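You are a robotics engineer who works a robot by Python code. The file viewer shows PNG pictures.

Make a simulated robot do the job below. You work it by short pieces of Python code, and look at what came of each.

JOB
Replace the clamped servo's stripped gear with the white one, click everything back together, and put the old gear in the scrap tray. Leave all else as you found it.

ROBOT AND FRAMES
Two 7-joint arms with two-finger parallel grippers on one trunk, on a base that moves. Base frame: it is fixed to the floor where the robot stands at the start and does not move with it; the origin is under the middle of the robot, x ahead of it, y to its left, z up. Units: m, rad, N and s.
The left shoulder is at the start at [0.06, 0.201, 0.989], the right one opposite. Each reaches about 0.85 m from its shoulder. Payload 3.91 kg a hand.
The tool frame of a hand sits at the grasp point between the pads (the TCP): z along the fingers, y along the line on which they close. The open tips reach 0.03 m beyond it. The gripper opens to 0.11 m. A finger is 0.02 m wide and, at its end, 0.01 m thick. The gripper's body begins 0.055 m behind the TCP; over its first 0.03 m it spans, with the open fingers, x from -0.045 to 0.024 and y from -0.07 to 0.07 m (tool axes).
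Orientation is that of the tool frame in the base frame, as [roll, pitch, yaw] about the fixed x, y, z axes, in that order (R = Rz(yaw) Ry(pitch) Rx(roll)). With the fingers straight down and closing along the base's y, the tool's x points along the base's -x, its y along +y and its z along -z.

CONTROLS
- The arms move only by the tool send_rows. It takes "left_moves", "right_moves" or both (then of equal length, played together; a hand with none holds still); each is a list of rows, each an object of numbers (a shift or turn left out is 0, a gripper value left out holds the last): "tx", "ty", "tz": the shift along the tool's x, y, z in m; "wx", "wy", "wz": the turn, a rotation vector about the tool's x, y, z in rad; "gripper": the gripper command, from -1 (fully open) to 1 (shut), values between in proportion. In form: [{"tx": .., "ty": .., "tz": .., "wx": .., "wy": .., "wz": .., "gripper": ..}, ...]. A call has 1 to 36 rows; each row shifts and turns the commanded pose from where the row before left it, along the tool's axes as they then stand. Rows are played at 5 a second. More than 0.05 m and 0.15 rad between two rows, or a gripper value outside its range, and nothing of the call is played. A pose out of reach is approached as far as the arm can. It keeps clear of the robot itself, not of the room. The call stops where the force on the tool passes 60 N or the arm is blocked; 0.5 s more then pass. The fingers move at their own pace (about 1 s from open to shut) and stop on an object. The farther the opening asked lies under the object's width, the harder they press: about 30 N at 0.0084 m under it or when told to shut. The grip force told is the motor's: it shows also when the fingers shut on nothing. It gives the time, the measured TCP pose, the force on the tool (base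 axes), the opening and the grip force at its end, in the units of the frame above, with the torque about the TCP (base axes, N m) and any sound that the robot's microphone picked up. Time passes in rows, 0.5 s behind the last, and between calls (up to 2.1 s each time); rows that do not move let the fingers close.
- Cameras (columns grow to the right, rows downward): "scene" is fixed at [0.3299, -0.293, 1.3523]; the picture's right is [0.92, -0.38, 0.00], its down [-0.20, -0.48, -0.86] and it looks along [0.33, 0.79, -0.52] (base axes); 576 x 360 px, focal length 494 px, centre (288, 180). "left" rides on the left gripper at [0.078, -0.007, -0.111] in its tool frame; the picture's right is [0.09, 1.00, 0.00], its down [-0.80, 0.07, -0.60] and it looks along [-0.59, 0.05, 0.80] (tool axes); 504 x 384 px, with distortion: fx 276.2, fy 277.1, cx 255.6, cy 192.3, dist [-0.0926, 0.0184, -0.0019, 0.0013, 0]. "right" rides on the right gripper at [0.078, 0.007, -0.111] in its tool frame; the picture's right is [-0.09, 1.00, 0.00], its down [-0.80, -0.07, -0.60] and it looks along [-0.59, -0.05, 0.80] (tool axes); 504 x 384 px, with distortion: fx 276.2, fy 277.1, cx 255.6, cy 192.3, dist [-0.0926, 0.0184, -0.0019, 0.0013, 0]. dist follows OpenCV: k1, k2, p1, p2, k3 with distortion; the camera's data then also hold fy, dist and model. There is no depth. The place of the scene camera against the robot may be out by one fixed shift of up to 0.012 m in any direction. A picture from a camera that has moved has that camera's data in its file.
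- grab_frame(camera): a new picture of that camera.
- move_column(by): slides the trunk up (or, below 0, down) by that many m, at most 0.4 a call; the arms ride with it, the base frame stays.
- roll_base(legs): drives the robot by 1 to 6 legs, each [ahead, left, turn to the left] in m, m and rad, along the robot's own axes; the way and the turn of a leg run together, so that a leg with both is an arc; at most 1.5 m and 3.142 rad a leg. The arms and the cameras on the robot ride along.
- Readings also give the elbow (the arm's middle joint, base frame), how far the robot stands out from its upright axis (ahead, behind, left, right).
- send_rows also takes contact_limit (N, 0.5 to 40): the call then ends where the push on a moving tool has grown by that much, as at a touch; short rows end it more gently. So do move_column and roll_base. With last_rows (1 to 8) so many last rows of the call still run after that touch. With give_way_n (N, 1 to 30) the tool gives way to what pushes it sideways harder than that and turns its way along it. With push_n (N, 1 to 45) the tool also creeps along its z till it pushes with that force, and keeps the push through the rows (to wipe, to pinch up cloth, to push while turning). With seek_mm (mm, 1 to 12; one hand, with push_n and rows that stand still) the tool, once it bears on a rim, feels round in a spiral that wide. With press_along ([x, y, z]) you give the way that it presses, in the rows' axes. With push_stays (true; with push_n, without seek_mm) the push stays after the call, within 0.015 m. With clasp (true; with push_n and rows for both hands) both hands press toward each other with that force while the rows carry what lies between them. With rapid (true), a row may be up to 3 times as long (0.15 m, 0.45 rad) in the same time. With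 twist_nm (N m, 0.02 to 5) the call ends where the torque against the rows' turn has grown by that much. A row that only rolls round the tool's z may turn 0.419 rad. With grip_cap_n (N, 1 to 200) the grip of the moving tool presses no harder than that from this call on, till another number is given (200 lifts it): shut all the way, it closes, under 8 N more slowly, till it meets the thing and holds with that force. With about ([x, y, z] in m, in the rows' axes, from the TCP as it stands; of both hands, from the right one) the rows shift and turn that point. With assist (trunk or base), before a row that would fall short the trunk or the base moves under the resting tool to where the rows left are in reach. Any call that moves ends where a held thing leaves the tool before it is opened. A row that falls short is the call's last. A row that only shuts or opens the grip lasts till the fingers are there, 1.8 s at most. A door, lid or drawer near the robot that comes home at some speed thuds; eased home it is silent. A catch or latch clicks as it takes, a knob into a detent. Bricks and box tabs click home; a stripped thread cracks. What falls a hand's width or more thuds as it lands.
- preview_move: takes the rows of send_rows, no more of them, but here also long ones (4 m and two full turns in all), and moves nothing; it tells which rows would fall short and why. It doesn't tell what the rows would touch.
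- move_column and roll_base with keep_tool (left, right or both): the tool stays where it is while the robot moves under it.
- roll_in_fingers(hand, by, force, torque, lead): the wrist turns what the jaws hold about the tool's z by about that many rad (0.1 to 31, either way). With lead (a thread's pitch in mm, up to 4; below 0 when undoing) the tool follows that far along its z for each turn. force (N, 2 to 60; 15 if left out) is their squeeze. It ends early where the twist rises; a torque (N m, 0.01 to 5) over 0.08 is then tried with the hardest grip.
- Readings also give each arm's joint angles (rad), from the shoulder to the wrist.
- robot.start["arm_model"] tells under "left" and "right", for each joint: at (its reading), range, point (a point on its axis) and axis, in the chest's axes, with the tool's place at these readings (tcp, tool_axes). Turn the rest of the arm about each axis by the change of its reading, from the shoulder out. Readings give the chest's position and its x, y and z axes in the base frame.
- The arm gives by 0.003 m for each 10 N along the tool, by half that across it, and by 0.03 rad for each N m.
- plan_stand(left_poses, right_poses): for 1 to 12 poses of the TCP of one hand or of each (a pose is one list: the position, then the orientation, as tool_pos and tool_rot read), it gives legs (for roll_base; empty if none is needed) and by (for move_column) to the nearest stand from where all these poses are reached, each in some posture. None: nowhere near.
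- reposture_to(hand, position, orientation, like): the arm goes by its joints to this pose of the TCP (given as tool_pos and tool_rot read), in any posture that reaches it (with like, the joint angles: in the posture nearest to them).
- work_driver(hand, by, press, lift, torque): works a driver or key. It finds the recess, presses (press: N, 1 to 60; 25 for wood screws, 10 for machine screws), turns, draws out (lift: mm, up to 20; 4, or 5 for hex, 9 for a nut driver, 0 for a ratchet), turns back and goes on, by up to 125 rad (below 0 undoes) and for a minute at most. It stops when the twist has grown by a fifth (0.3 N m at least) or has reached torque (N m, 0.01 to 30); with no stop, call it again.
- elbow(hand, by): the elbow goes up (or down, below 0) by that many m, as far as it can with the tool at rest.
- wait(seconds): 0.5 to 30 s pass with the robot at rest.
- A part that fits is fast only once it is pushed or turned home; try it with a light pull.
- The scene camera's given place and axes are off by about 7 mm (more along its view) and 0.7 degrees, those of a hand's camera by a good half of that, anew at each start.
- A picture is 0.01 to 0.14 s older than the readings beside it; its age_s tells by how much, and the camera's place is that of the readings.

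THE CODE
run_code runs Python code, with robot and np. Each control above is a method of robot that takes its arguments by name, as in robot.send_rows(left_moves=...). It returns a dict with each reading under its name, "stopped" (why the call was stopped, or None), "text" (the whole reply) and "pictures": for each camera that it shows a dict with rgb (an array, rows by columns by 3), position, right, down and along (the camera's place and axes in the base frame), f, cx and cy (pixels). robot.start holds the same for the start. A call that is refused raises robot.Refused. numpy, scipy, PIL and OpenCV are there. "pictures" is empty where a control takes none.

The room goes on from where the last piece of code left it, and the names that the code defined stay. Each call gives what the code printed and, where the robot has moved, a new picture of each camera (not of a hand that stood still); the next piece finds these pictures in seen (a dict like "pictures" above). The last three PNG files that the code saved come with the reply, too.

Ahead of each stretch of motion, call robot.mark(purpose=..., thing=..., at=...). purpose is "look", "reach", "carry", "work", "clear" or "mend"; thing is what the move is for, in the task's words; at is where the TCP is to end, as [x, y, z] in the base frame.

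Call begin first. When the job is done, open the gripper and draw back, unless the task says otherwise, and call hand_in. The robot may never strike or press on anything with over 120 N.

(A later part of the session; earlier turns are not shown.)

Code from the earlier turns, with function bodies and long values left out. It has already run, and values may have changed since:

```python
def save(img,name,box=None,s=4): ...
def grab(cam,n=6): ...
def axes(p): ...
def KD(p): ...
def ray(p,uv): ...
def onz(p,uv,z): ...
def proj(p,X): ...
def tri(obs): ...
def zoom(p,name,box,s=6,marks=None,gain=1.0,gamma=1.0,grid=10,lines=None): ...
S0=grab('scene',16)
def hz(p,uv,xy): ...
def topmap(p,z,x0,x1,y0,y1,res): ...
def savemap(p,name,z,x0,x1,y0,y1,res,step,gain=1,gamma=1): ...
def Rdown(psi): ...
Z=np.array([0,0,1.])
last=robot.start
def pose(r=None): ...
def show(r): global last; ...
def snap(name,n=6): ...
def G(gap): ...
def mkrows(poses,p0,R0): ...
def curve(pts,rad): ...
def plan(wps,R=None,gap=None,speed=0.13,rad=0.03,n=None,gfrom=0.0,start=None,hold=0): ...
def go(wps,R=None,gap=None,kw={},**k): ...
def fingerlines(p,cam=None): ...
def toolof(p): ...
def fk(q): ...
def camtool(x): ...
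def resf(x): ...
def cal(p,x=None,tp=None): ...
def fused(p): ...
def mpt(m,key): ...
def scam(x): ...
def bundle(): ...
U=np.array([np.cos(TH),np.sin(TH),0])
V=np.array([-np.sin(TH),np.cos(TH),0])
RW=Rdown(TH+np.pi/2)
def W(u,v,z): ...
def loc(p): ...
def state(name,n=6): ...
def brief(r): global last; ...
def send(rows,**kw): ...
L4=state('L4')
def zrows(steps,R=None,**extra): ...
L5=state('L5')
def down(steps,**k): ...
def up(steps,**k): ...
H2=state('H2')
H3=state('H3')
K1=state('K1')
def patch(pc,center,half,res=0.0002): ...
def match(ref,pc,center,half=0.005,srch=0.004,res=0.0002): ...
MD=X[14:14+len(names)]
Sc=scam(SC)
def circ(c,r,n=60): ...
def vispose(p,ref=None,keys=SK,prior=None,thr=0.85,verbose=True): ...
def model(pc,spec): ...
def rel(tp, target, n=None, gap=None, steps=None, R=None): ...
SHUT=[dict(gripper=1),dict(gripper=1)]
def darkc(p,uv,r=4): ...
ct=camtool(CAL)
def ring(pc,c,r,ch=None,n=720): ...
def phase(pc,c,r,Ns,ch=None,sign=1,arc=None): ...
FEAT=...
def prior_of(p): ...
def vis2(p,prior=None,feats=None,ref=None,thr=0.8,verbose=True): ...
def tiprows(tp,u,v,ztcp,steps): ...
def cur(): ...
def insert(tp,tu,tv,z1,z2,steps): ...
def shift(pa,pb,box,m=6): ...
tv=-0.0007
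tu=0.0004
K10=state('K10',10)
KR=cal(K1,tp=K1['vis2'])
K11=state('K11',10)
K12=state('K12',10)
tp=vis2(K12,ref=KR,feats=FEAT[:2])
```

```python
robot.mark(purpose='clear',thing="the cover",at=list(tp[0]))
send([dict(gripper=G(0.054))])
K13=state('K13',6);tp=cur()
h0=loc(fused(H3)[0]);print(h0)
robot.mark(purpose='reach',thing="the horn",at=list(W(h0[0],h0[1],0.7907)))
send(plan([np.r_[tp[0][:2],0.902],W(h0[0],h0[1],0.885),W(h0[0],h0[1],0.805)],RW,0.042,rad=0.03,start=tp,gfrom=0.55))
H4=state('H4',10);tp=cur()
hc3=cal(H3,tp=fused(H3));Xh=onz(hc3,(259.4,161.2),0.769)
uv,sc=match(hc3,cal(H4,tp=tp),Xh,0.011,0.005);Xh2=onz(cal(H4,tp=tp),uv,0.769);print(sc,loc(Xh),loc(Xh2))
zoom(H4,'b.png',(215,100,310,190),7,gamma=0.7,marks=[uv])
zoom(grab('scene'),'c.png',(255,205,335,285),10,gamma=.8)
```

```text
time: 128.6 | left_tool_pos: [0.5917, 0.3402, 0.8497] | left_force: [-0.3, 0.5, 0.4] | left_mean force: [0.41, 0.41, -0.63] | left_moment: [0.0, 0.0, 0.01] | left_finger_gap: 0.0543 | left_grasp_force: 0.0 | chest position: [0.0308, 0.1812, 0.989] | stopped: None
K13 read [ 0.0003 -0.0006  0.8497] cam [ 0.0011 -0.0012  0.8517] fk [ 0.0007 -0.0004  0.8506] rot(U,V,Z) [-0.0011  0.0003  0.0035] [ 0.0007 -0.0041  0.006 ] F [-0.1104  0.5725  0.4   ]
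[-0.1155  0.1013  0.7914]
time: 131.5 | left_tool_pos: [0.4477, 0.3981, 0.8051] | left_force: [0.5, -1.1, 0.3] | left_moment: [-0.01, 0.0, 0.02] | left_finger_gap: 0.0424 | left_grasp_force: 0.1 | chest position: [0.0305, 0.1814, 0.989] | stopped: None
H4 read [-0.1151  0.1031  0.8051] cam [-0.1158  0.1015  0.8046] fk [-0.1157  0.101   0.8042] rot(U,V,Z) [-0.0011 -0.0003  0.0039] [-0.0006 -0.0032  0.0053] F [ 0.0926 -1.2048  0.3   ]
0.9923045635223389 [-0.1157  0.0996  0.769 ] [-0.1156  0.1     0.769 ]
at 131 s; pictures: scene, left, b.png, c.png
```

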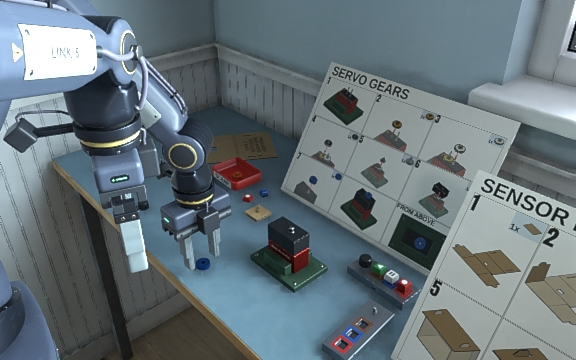

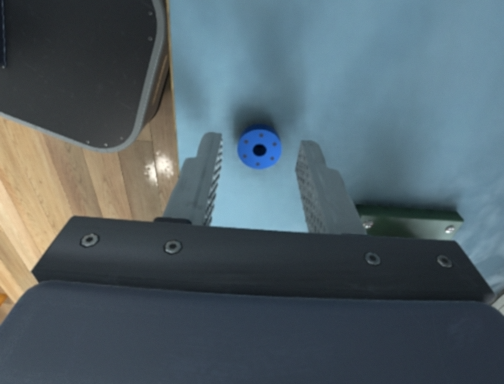

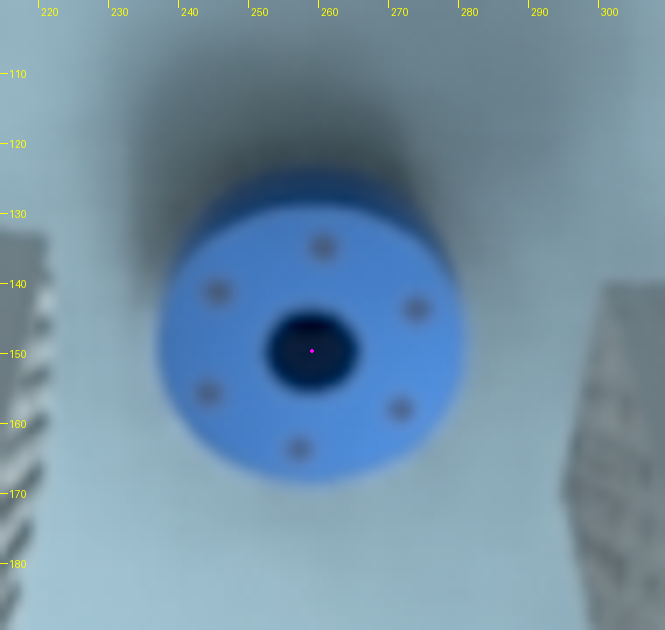

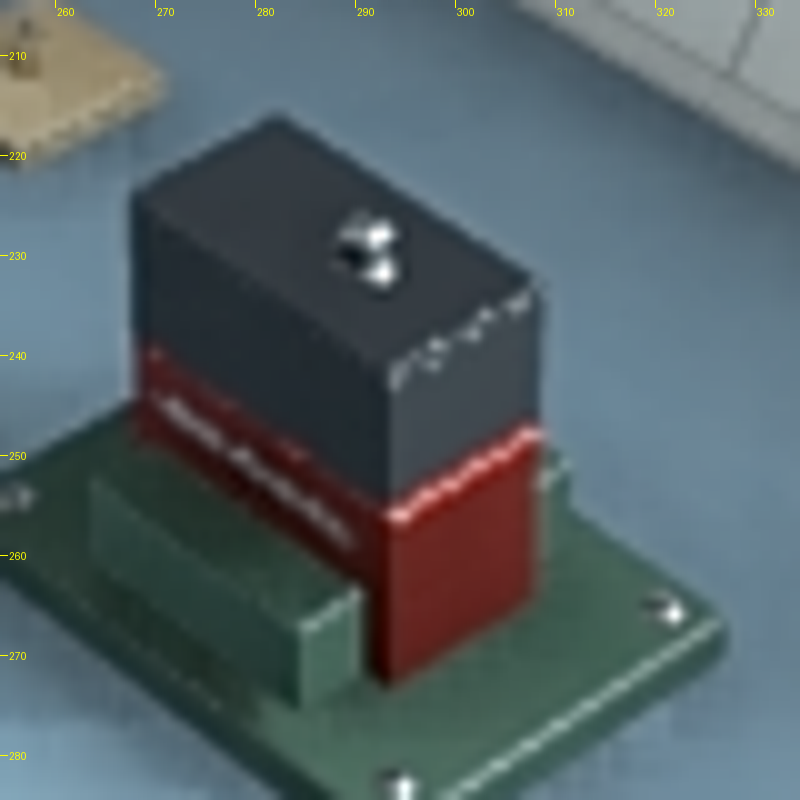

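```python
send(rel(tp,W(-0.1156,0.1014,0.7907),3)+SHUT,contact_limit=10)
H5=state('H5',10);tp=cur()
d,sc=shift(L5,H5,(241,141,279,180));print('shift',d,sc,shift(H2,H5,(241,141,279,180)),shift(L4,H5,(241,168,279,184)))
if last['stopped'] is None and 0.021<last['left_finger_gap']<0.027:
    d=shift(H2,H5,(241,141,279,180))[0]
    dz=tp[0][2]-0.7905;c0=np.array([259.7,161.5]);off=onz(ct,c0+d,0.0205+dz)-onz(ct,c0,0.0205);print('in-hand change',off)
    vis2(L4,prior_of(L4),feats=FEAT[:2]);k1=loc(L4['vis2'][0]+0.03*L4['vis2'][1][:,2]);HR=cal(L4,tp=L4['vis2'])
    tu,tv=k1[0]-off[1],k1[1]-off[0];print(tu,tv)
    robot.mark(purpose='carry',thing="the horn, back onto the output shaft",at=list(W(tu,tv,0.875)))
    send(plan([np.r_[tp[0][:2],0.908],W(tu,tv,0.908),W(tu,tv,0.886)],RW,rad=0.05,start=tp))
    H6=state('H6',10)
    HF=FEAT[:2]+[(mpt(MD,('c',1,1)),.005),(mpt(MD,('c',-1,1)),.005)]
    vis2(H6,ref=HR,feats=FEAT[:2]);tp=vis2(H6,ref=HR,feats=HF);print(shift(L5,H6,(241,141,279,180)))
    zoom(H6,'a.png',(195,10,335,200),5,gamma=0.7)
    zoom(grab('scene'),'c.png',(255,185,335,275),10,gamma=.8)
```

```text
time: 133.6 | left_tool_pos: [0.4487, 0.396, 0.7924] | left_force: [0.3, 1.0, -0.2] | left_mean force: [0.06, 0.26, -0.32] | left_moment: [0.02, -0.05, 0.02] | left_finger_gap: 0.0242 | left_grasp_force: 30.4 | chest position: [0.0305, 0.1814, 0.989] | stopped: None
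H5 read [-0.1149  0.1008  0.7924] cam [-0.1163  0.1014  0.7904] fk [-0.1157  0.102   0.7898] rot(U,V,Z) [-0.0006  0.0002 -0.0012] [ 0.0028 -0.002   0.0015] F [ 0.6247  0.8365 -0.2   ]
shift [-0.125  0.75 ] 0.8988345861434937 (array([0.   , 0.875]), 0.9528020024299622) (array([ 0.5, -0.5]), 0.16665273904800415)
in-hand change [-0.0008  0.0001  0.0005]
vis2 [0.99, 0.99] tcp [-0.     -0.008   0.8742] rot [-0.0044 -0.0049 -0.0007] tip mm [  0.11  -8.12 844.25] res 1.58
1.5428200456279616e-05 -0.007291769725028907
time: 136.5 | left_tool_pos: [0.594, 0.3338, 0.8876] | left_force: [0.1, 0.3, -0.2] | left_moment: [-0.02, -0.02, -0.04] | left_finger_gap: 0.0242 | left_grasp_force: 30.2 | chest position: [0.0308, 0.1812, 0.989] | stopped: None
H6 read [ 0.0002 -0.0074  0.8876] cam [ 0.0004 -0.0074  0.8856] fk [ 0.0008 -0.0072  0.8862] rot(U,V,Z) [-0.0003  0.0001 -0.0007] [ 0.0021 -0.0056  0.0009] F [ 0.1968  0.2475 -0.2   ]
vis2 [0.98, 0.99] tcp [-0.0002 -0.0073  0.8859] rot [-0.0005  0.0003 -0.0006] tip mm [ -0.24  -7.32 855.86] res 1.19
vis2 [0.98, 0.99, 0.96, 0.62] tcp [-0.0004 -0.0072  0.8845] rot [-0.0013 -0.0008 -0.0006] tip mm [ -0.42  -7.28 854.51] res 3.45
(array([0.  , 0.75]), 0.8406156897544861)
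at 136 s; pictures: scene, left, a.png, c.png
```

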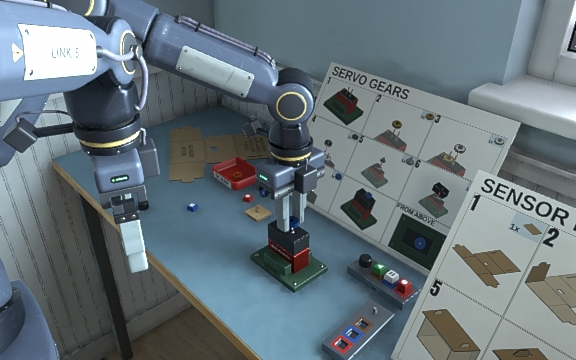

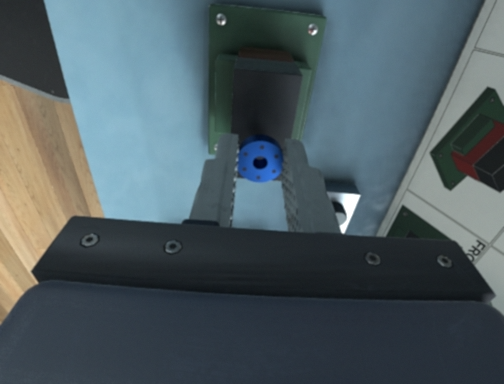

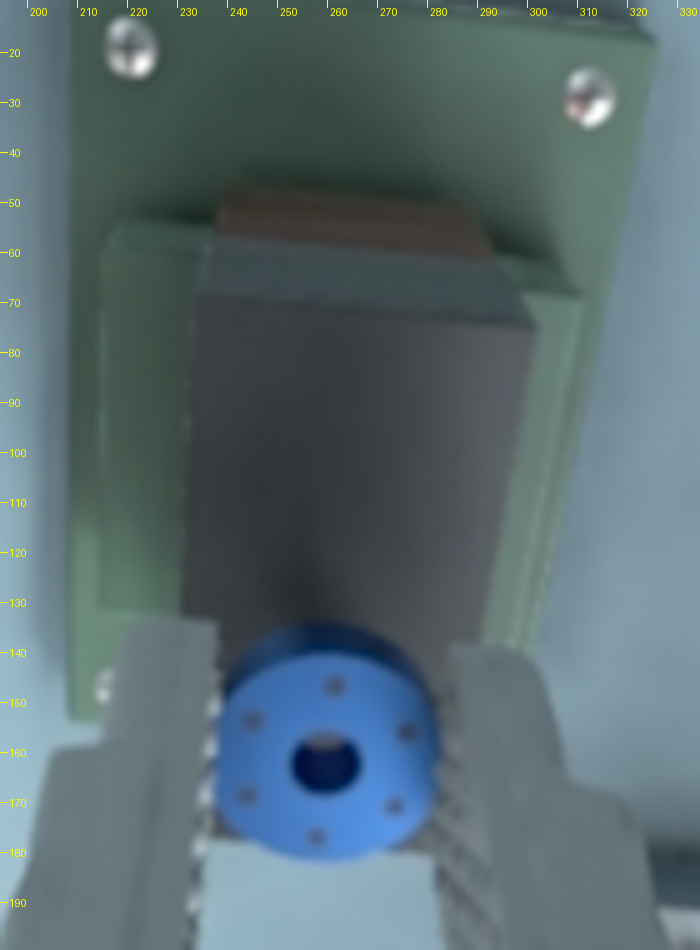

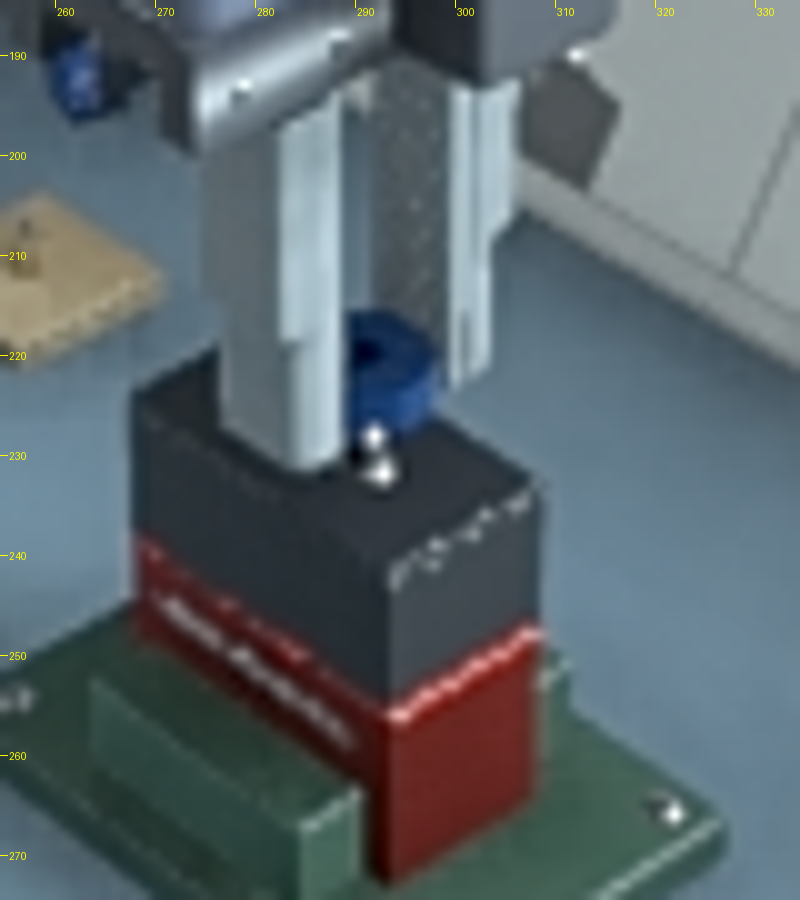

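```python
robot.mark(purpose='work',thing="click the horn onto the output shaft",at=list(W(tu,tv,0.875)))
send(rel(tp,tp[0]+0.0002*U-0.0125*Z,steps=[2,2,1.5,1,1,1,1,1,1,1]),contact_limit=7)
H7=state('H7',10);tp=vis2(H7,ref=HR,feats=FEAT[:2]);print(shift(H6,H7,(241,141,279,153)))
zoom(H7,'a.png',(190,40,340,210),6,gamma=0.7)
```

```text
time: 138.7 | left_tool_pos: [0.5951, 0.3333, 0.8756] | left_force: [1.3, 1.8, 2.4] | left_moment: [-0.02, -0.08, -0.01] | left_finger_gap: 0.0242 | left_grasp_force: 30.0 | chest position: [0.0308, 0.1812, 0.989] | heard: snap | stopped: None
H7 read [ 0.0011 -0.0083  0.8756] cam [ 0.0004 -0.0062  0.8758] fk [ 0.0007 -0.0072  0.8745] rot(U,V,Z) [ 0.0015 -0.0043 -0.0004] [ 0.0012 -0.0075  0.0014] F [1.8383 1.2452 2.4   ]
vis2 [0.99, 0.99] tcp [-0.0001 -0.0075  0.8747] rot [ 0.0013 -0.004  -0.0004] tip mm [  0.03  -7.46 844.71] res 1.22
(array([ 0.25, -0.5 ]), 0.8462202548980713)
at 139 s; pictures: scene, left, a.png
```

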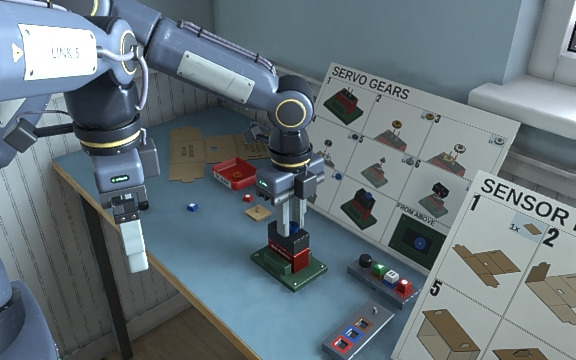

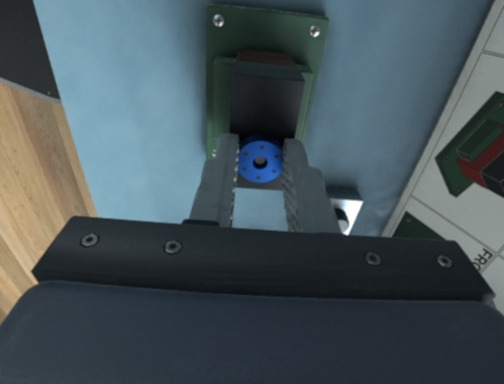

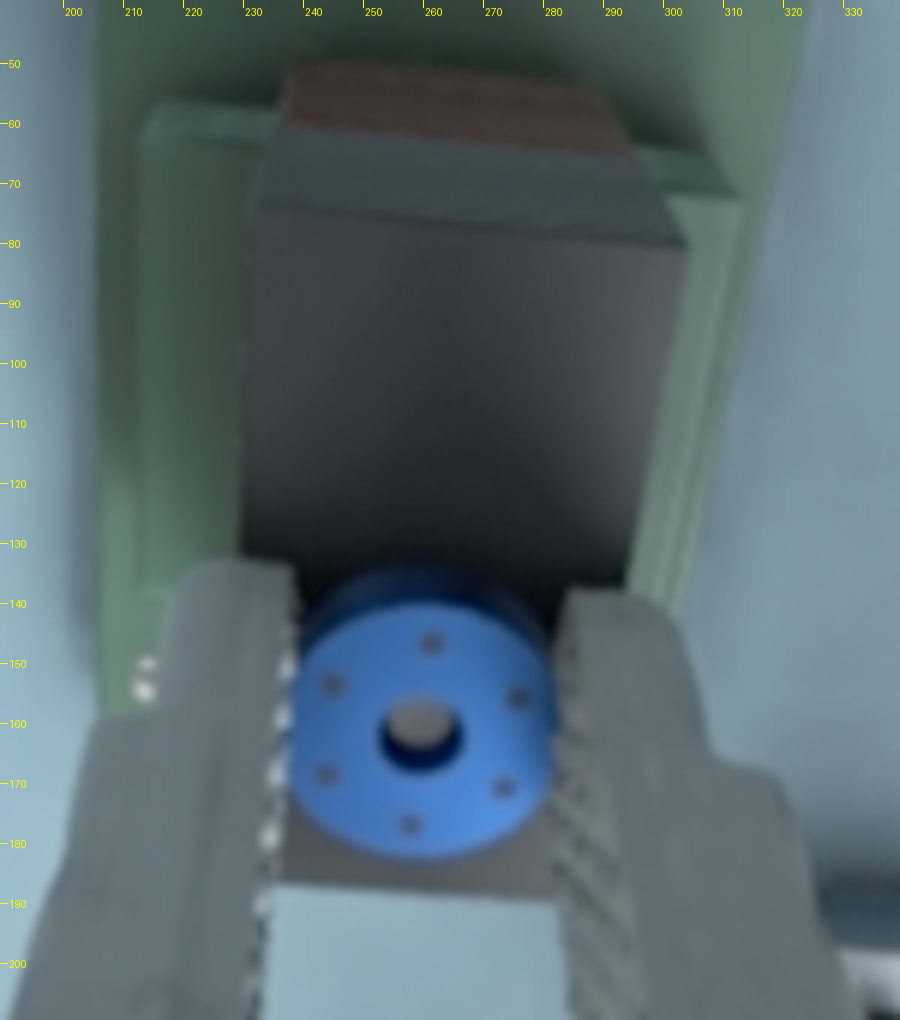

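```python
send(down([1.2,1.2,1.0]),contact_limit=14)
H8=state('H8',6);vis2(H8,ref=HR,feats=FEAT[:2])
fz=last['left_force'][2]
robot.mark(purpose='work',thing="check the horn with a light pull",at=list(tp[0]))
a=float(np.clip((fz+2.4)/2.4,3,5.8));print(a)
send(up(list(a*np.array([.35,.4,.25])))+[dict(tz=0)]*3)
H9=state('H9',10);tp=vis2(H9,ref=HR,feats=FEAT[:2]);print(shift(H7,H9,(241,141,279,180)),shift(H7,H9,(235,42,305,85)))
```

```text
time: 139.6 | left_tool_pos: [0.5951, 0.3332, 0.8754] | left_force: [1.8, 1.5, 10.0] | left_moment: [0.04, -0.08, 0.04] | left_finger_gap: 0.0242 | left_grasp_force: 30.2 | chest position: [0.0306, 0.1809, 0.9877] | stopped: None
H8 read [ 0.0011 -0.0084  0.8754] cam [ 0.0002 -0.0064  0.8757] fk [ 0.001  -0.0075  0.8745] rot(U,V,Z) [ 0.0002 -0.0062 -0.0004] [-0.0002 -0.009   0.0014] F [ 2.2052  0.792  10.    ]
vis2 [0.99, 0.99] tcp [-0.0002 -0.0075  0.8745] rot [ 0.0001 -0.0059 -0.0003] tip mm [ -0.03  -7.49 844.52] res 1.48
5.166666666666667
time: 140.9 | left_tool_pos: [0.595, 0.3333, 0.8756] | left_force: [3.4, 0.3, -0.7] | left_mean force: [3.51, -0.3, 0.0] | left_moment: [-0.01, -0.14, 0.02] | left_finger_gap: 0.0242 | left_grasp_force: 29.8 | chest position: [0.0328, 0.181, 0.9878] | stopped: None
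H9 read [ 0.001  -0.0082  0.8756] cam [ 0.0003 -0.0062  0.8758] fk [ 0.0003 -0.0067  0.8754] rot(U,V,Z) [-0.0001 -0.0059 -0.0005] [-0.     -0.0092  0.0012] F [ 3.2968 -0.8838 -0.7   ]
vis2 [0.99, 0.99] tcp [-0.0002 -0.0074  0.8748] rot [-0.0003 -0.0057 -0.0002] tip mm [  0.02  -7.4  844.81] res 1.55
(array([ 0.   , -0.125]), 0.9412308931350708) (array([ 0.   , -0.125]), 0.8986440300941467)
at 141 s; pictures: scene
```

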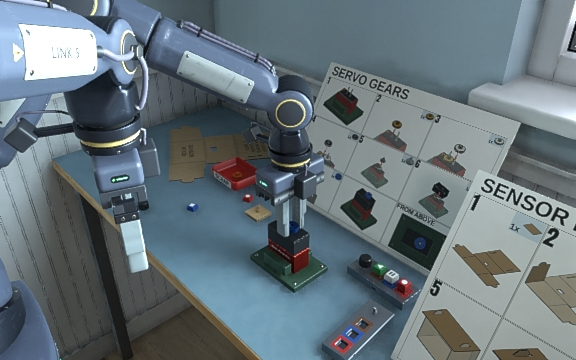

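```python
send(rel(tp,tp[0]+0.0011*Z+0.0003*U,steps=[1])+[dict(tz=0)]*3)
H10=state('H10',10);tp=vis2(H10,ref=HR,feats=FEAT[:2]);print(shift(H7,H10,(241,141,279,180)),shift(H7,H10,(235,42,305,85)))
```

```text
time: 141.8 | left_tool_pos: [0.595, 0.3349, 0.8766] | left_force: [3.7, -0.2, -1.8] | left_mean force: [1.88, 0.2, -1.57] | left_moment: [0.03, -0.04, -0.01] | left_finger_gap: 0.0242 | left_grasp_force: 30.3 | chest position: [0.0327, 0.1811, 0.9878] | stopped: None
H10 read [ 0.0016 -0.0067  0.8766] cam [ 0.0015 -0.0069  0.8764] fk [ 0.0002 -0.0074  0.8758] rot(U,V,Z) [ 0.0017 -0.0044  0.0008] [ 0.0021 -0.0076  0.0002] F [ 3.4072 -1.4564 -1.8   ]
vis2 [0.99, 0.99] tcp [-0.0001 -0.0075  0.8754] rot [ 0.0015 -0.0041  0.0008] tip mm [  0.02  -7.43 845.45] res 1.61
(array([ 0.   , -0.125]), 0.9403911232948303) (array([ 0.25 , -0.125]), 0.9014574885368347)
at 142 s; pictures: scene
```

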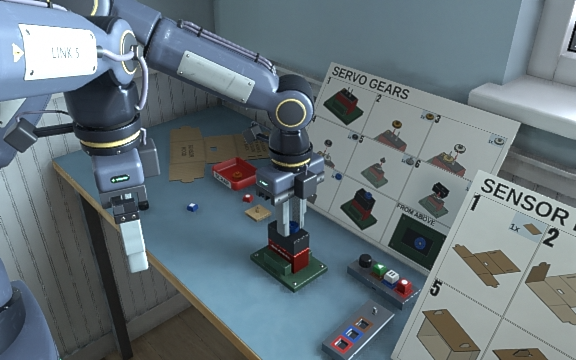

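```python
send(rel(tp,tp[0]+0.0007*Z+0.0002*U,steps=[1])+[dict(tz=0)]*3)
H11=state('H11',10);tp=vis2(H11,ref=HR,feats=FEAT[:2])
save(255*(np.hstack([p['rgb'][140:185,237:283] for p in (L4,H8,H11)])/255)**0.7,'a.png',None,9)
```

```text
time: 142.7 | left_tool_pos: [0.5951, 0.3349, 0.8766] | left_force: [2.2, 0.6, -3.4] | left_mean force: [1.75, 0.33, -3.62] | left_moment: [0.0, -0.09, 0.01] | left_finger_gap: 0.0242 | left_grasp_force: 30.0 | chest position: [0.0328, 0.1811, 0.9878] | stopped: None
H11 read [ 0.0017 -0.0068  0.8766] cam [ 0.0015 -0.007   0.8764] fk [ 0.0002 -0.0074  0.8758] rot(U,V,Z) [ 0.0019 -0.0042 -0.0003] [ 0.0021 -0.0076  0.0002] F [ 2.2724 -0.1906 -3.4   ]
vis2 [0.99, 0.99] tcp [-0.0001 -0.0075  0.8753] rot [ 0.0017 -0.0039  0.    ] tip mm [ -0.    -7.44 845.31] res 1.8
at 143 s; pictures: scene, a.png
```

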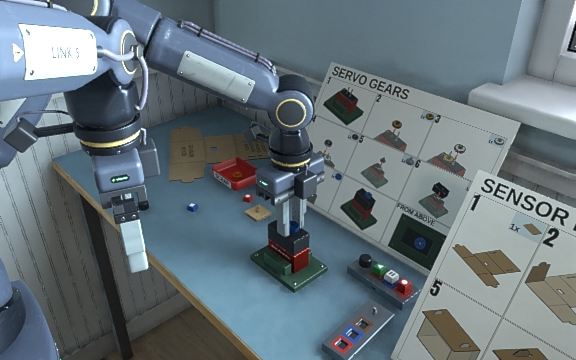

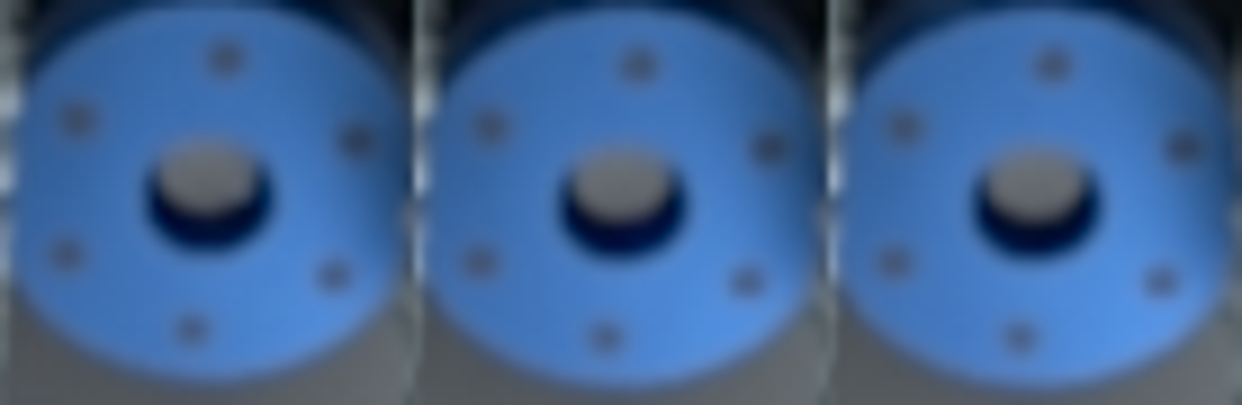

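```python
END=W(-0.06,0.06,0.985)
robot.mark(purpose='clear',thing="the finished servo",at=list(END))
send([dict(tz=0.002),dict(gripper=G(0.045))])
s=cur()
send(plan([s[0]+0.05*Z,END],RW,0.11,rad=0.025,start=s,gfrom=0.3))
E0=state('E0',10)
SE=grab('scene',16)
save(np.hstack([p['rgb'][205:298,243:333] for p in (S0,SE)]),'a.png',None,8)
save(np.vstack([p['rgb'][140:360,130:440] for p in (S0,SE)]),'b.png',None,3)
```

```text
time: 143.6 | left_tool_pos: [0.594, 0.3341, 0.8752] | left_force: [0.2, 0.0, 0.5] | left_moment: [-0.01, 0.02, 0.0] | left_finger_gap: 0.0449 | left_grasp_force: 0.0 | chest position: [0.0324, 0.181, 0.9879] | stopped: None
time: 145.4 | left_tool_pos: [0.5139, 0.3756, 0.9861] | left_force: [-0.4, 0.2, -0.6] | left_moment: [-0.05, 0.01, 0.02] | left_finger_gap: 0.1101 | left_grasp_force: 0.0 | chest position: [0.0302, 0.1801, 0.9886] | stopped: None
E0 read [-0.0607  0.0593  0.9861] cam [-0.0617  0.0582  0.9852] fk [-0.0609  0.0583  0.9862] rot(U,V,Z) [-0.0005 -0.0048 -0.0003] [-0.0016 -0.0079  0.002 ] F [-0.3072  0.325  -0.6   ]
at 145 s; pictures: scene, left, a.png, b.png
```

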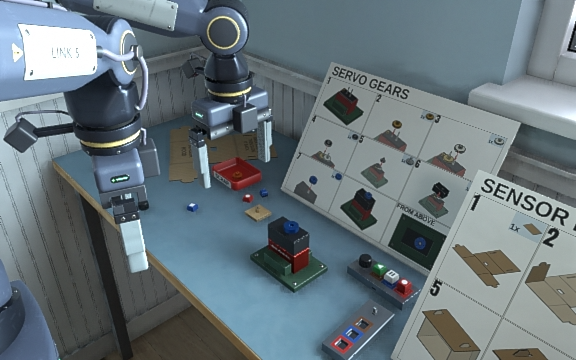

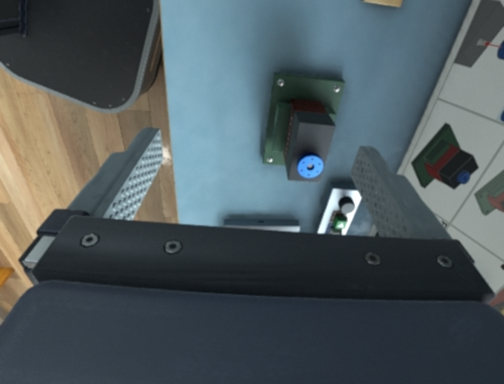

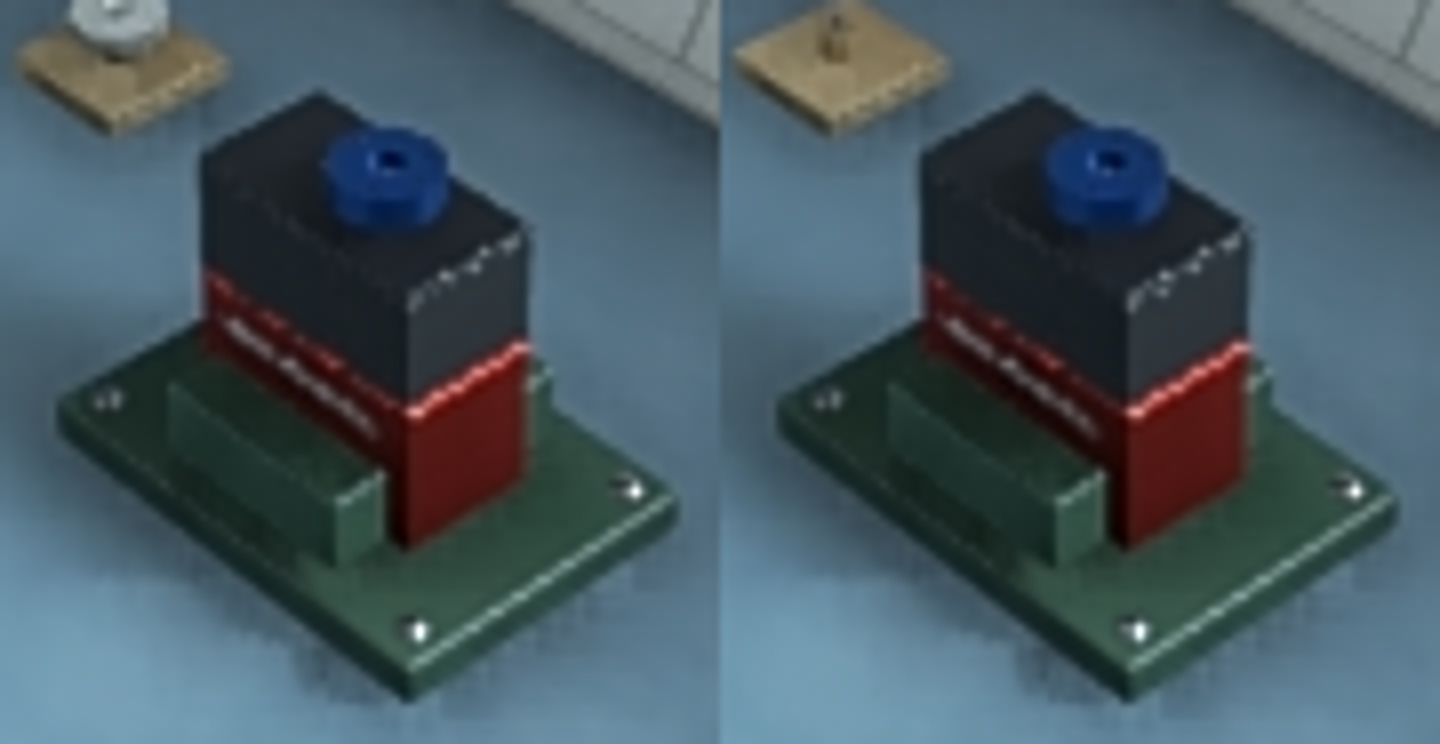

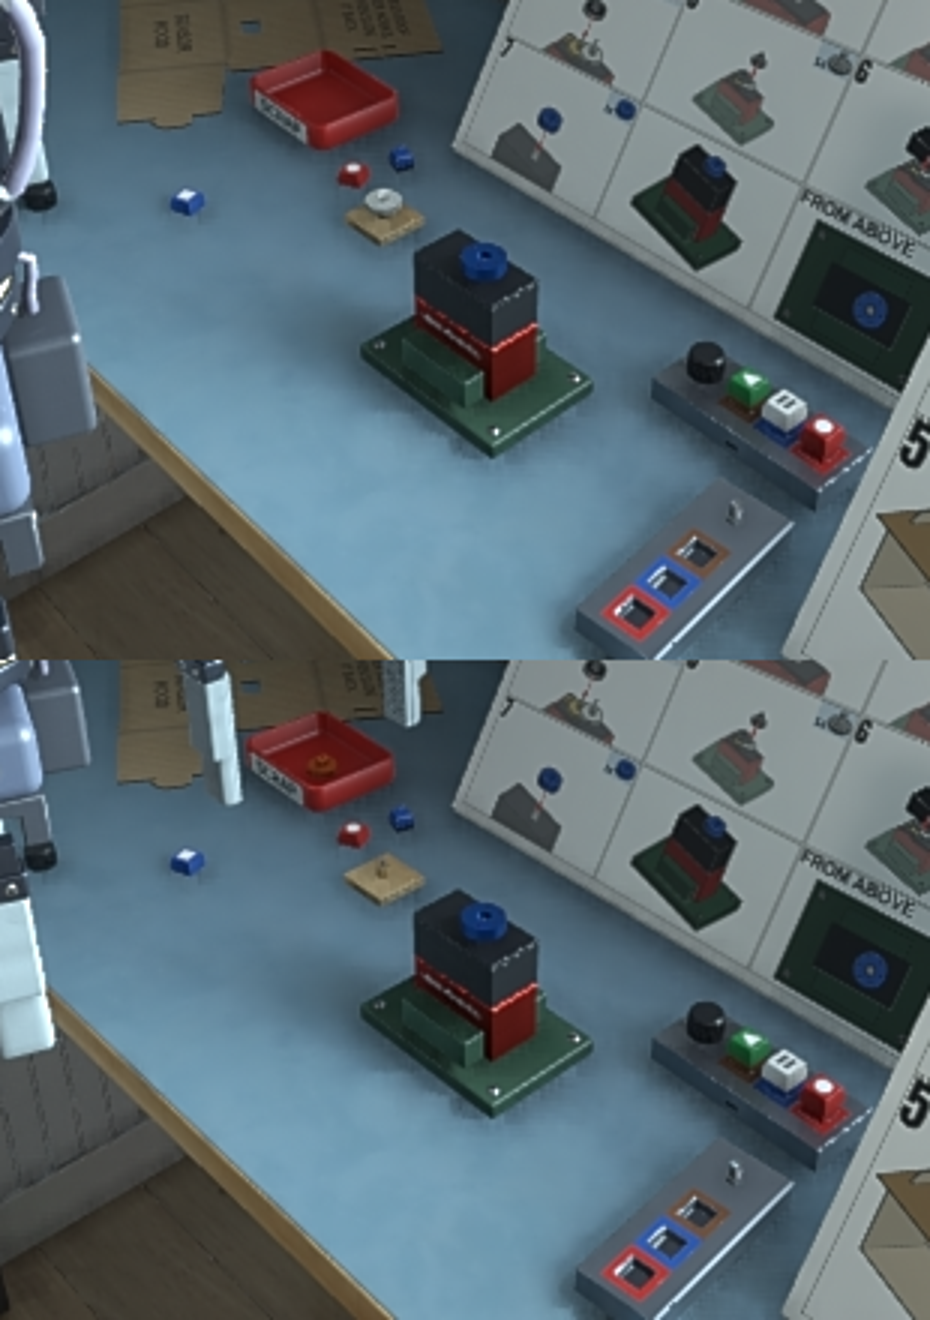

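```python
for n,b in [('tray',(212,170,245,192)),('tray far',(232,154,266,180)),('stand',(243,211,273,224)),('blue cap',(185,200,201,215)),('red cap',(240,191,255,203)),('blue cap 2',(257,186,270,199)),('horn',(282,218,300,235)),('cover',(266,232,312,258))]:
    d,sc=shift(S0,SE,b,4);c=np.array([(b[0]+b[2])/2,(b[1]+b[3])/2])
    print(n,d,round(sc,2),'mm',np.round(1000*np.linalg.norm(onz(Sc,c+d,0.77)-onz(Sc,c,0.77)),1))
```

```text
tray [-1.25   0.625] 0.78 mm 3.7
tray far [-1.125  0.375] 0.74 mm 3.1
stand [-0.125 -0.125] 0.92 mm 0.5
blue cap [0. 0.] 1.0 mm 0.0
red cap [0. 0.] 0.99 mm 0.0
blue cap 2 [0. 0.] 0.96 mm 0.0
horn [0. 0.] 0.95 mm 0.0
cover [0. 0.] 0.98 mm 0.0
at 145 s; pictures: none, as the robot has not moved
```

Request:
hand_in()

```text
Handed in.
```

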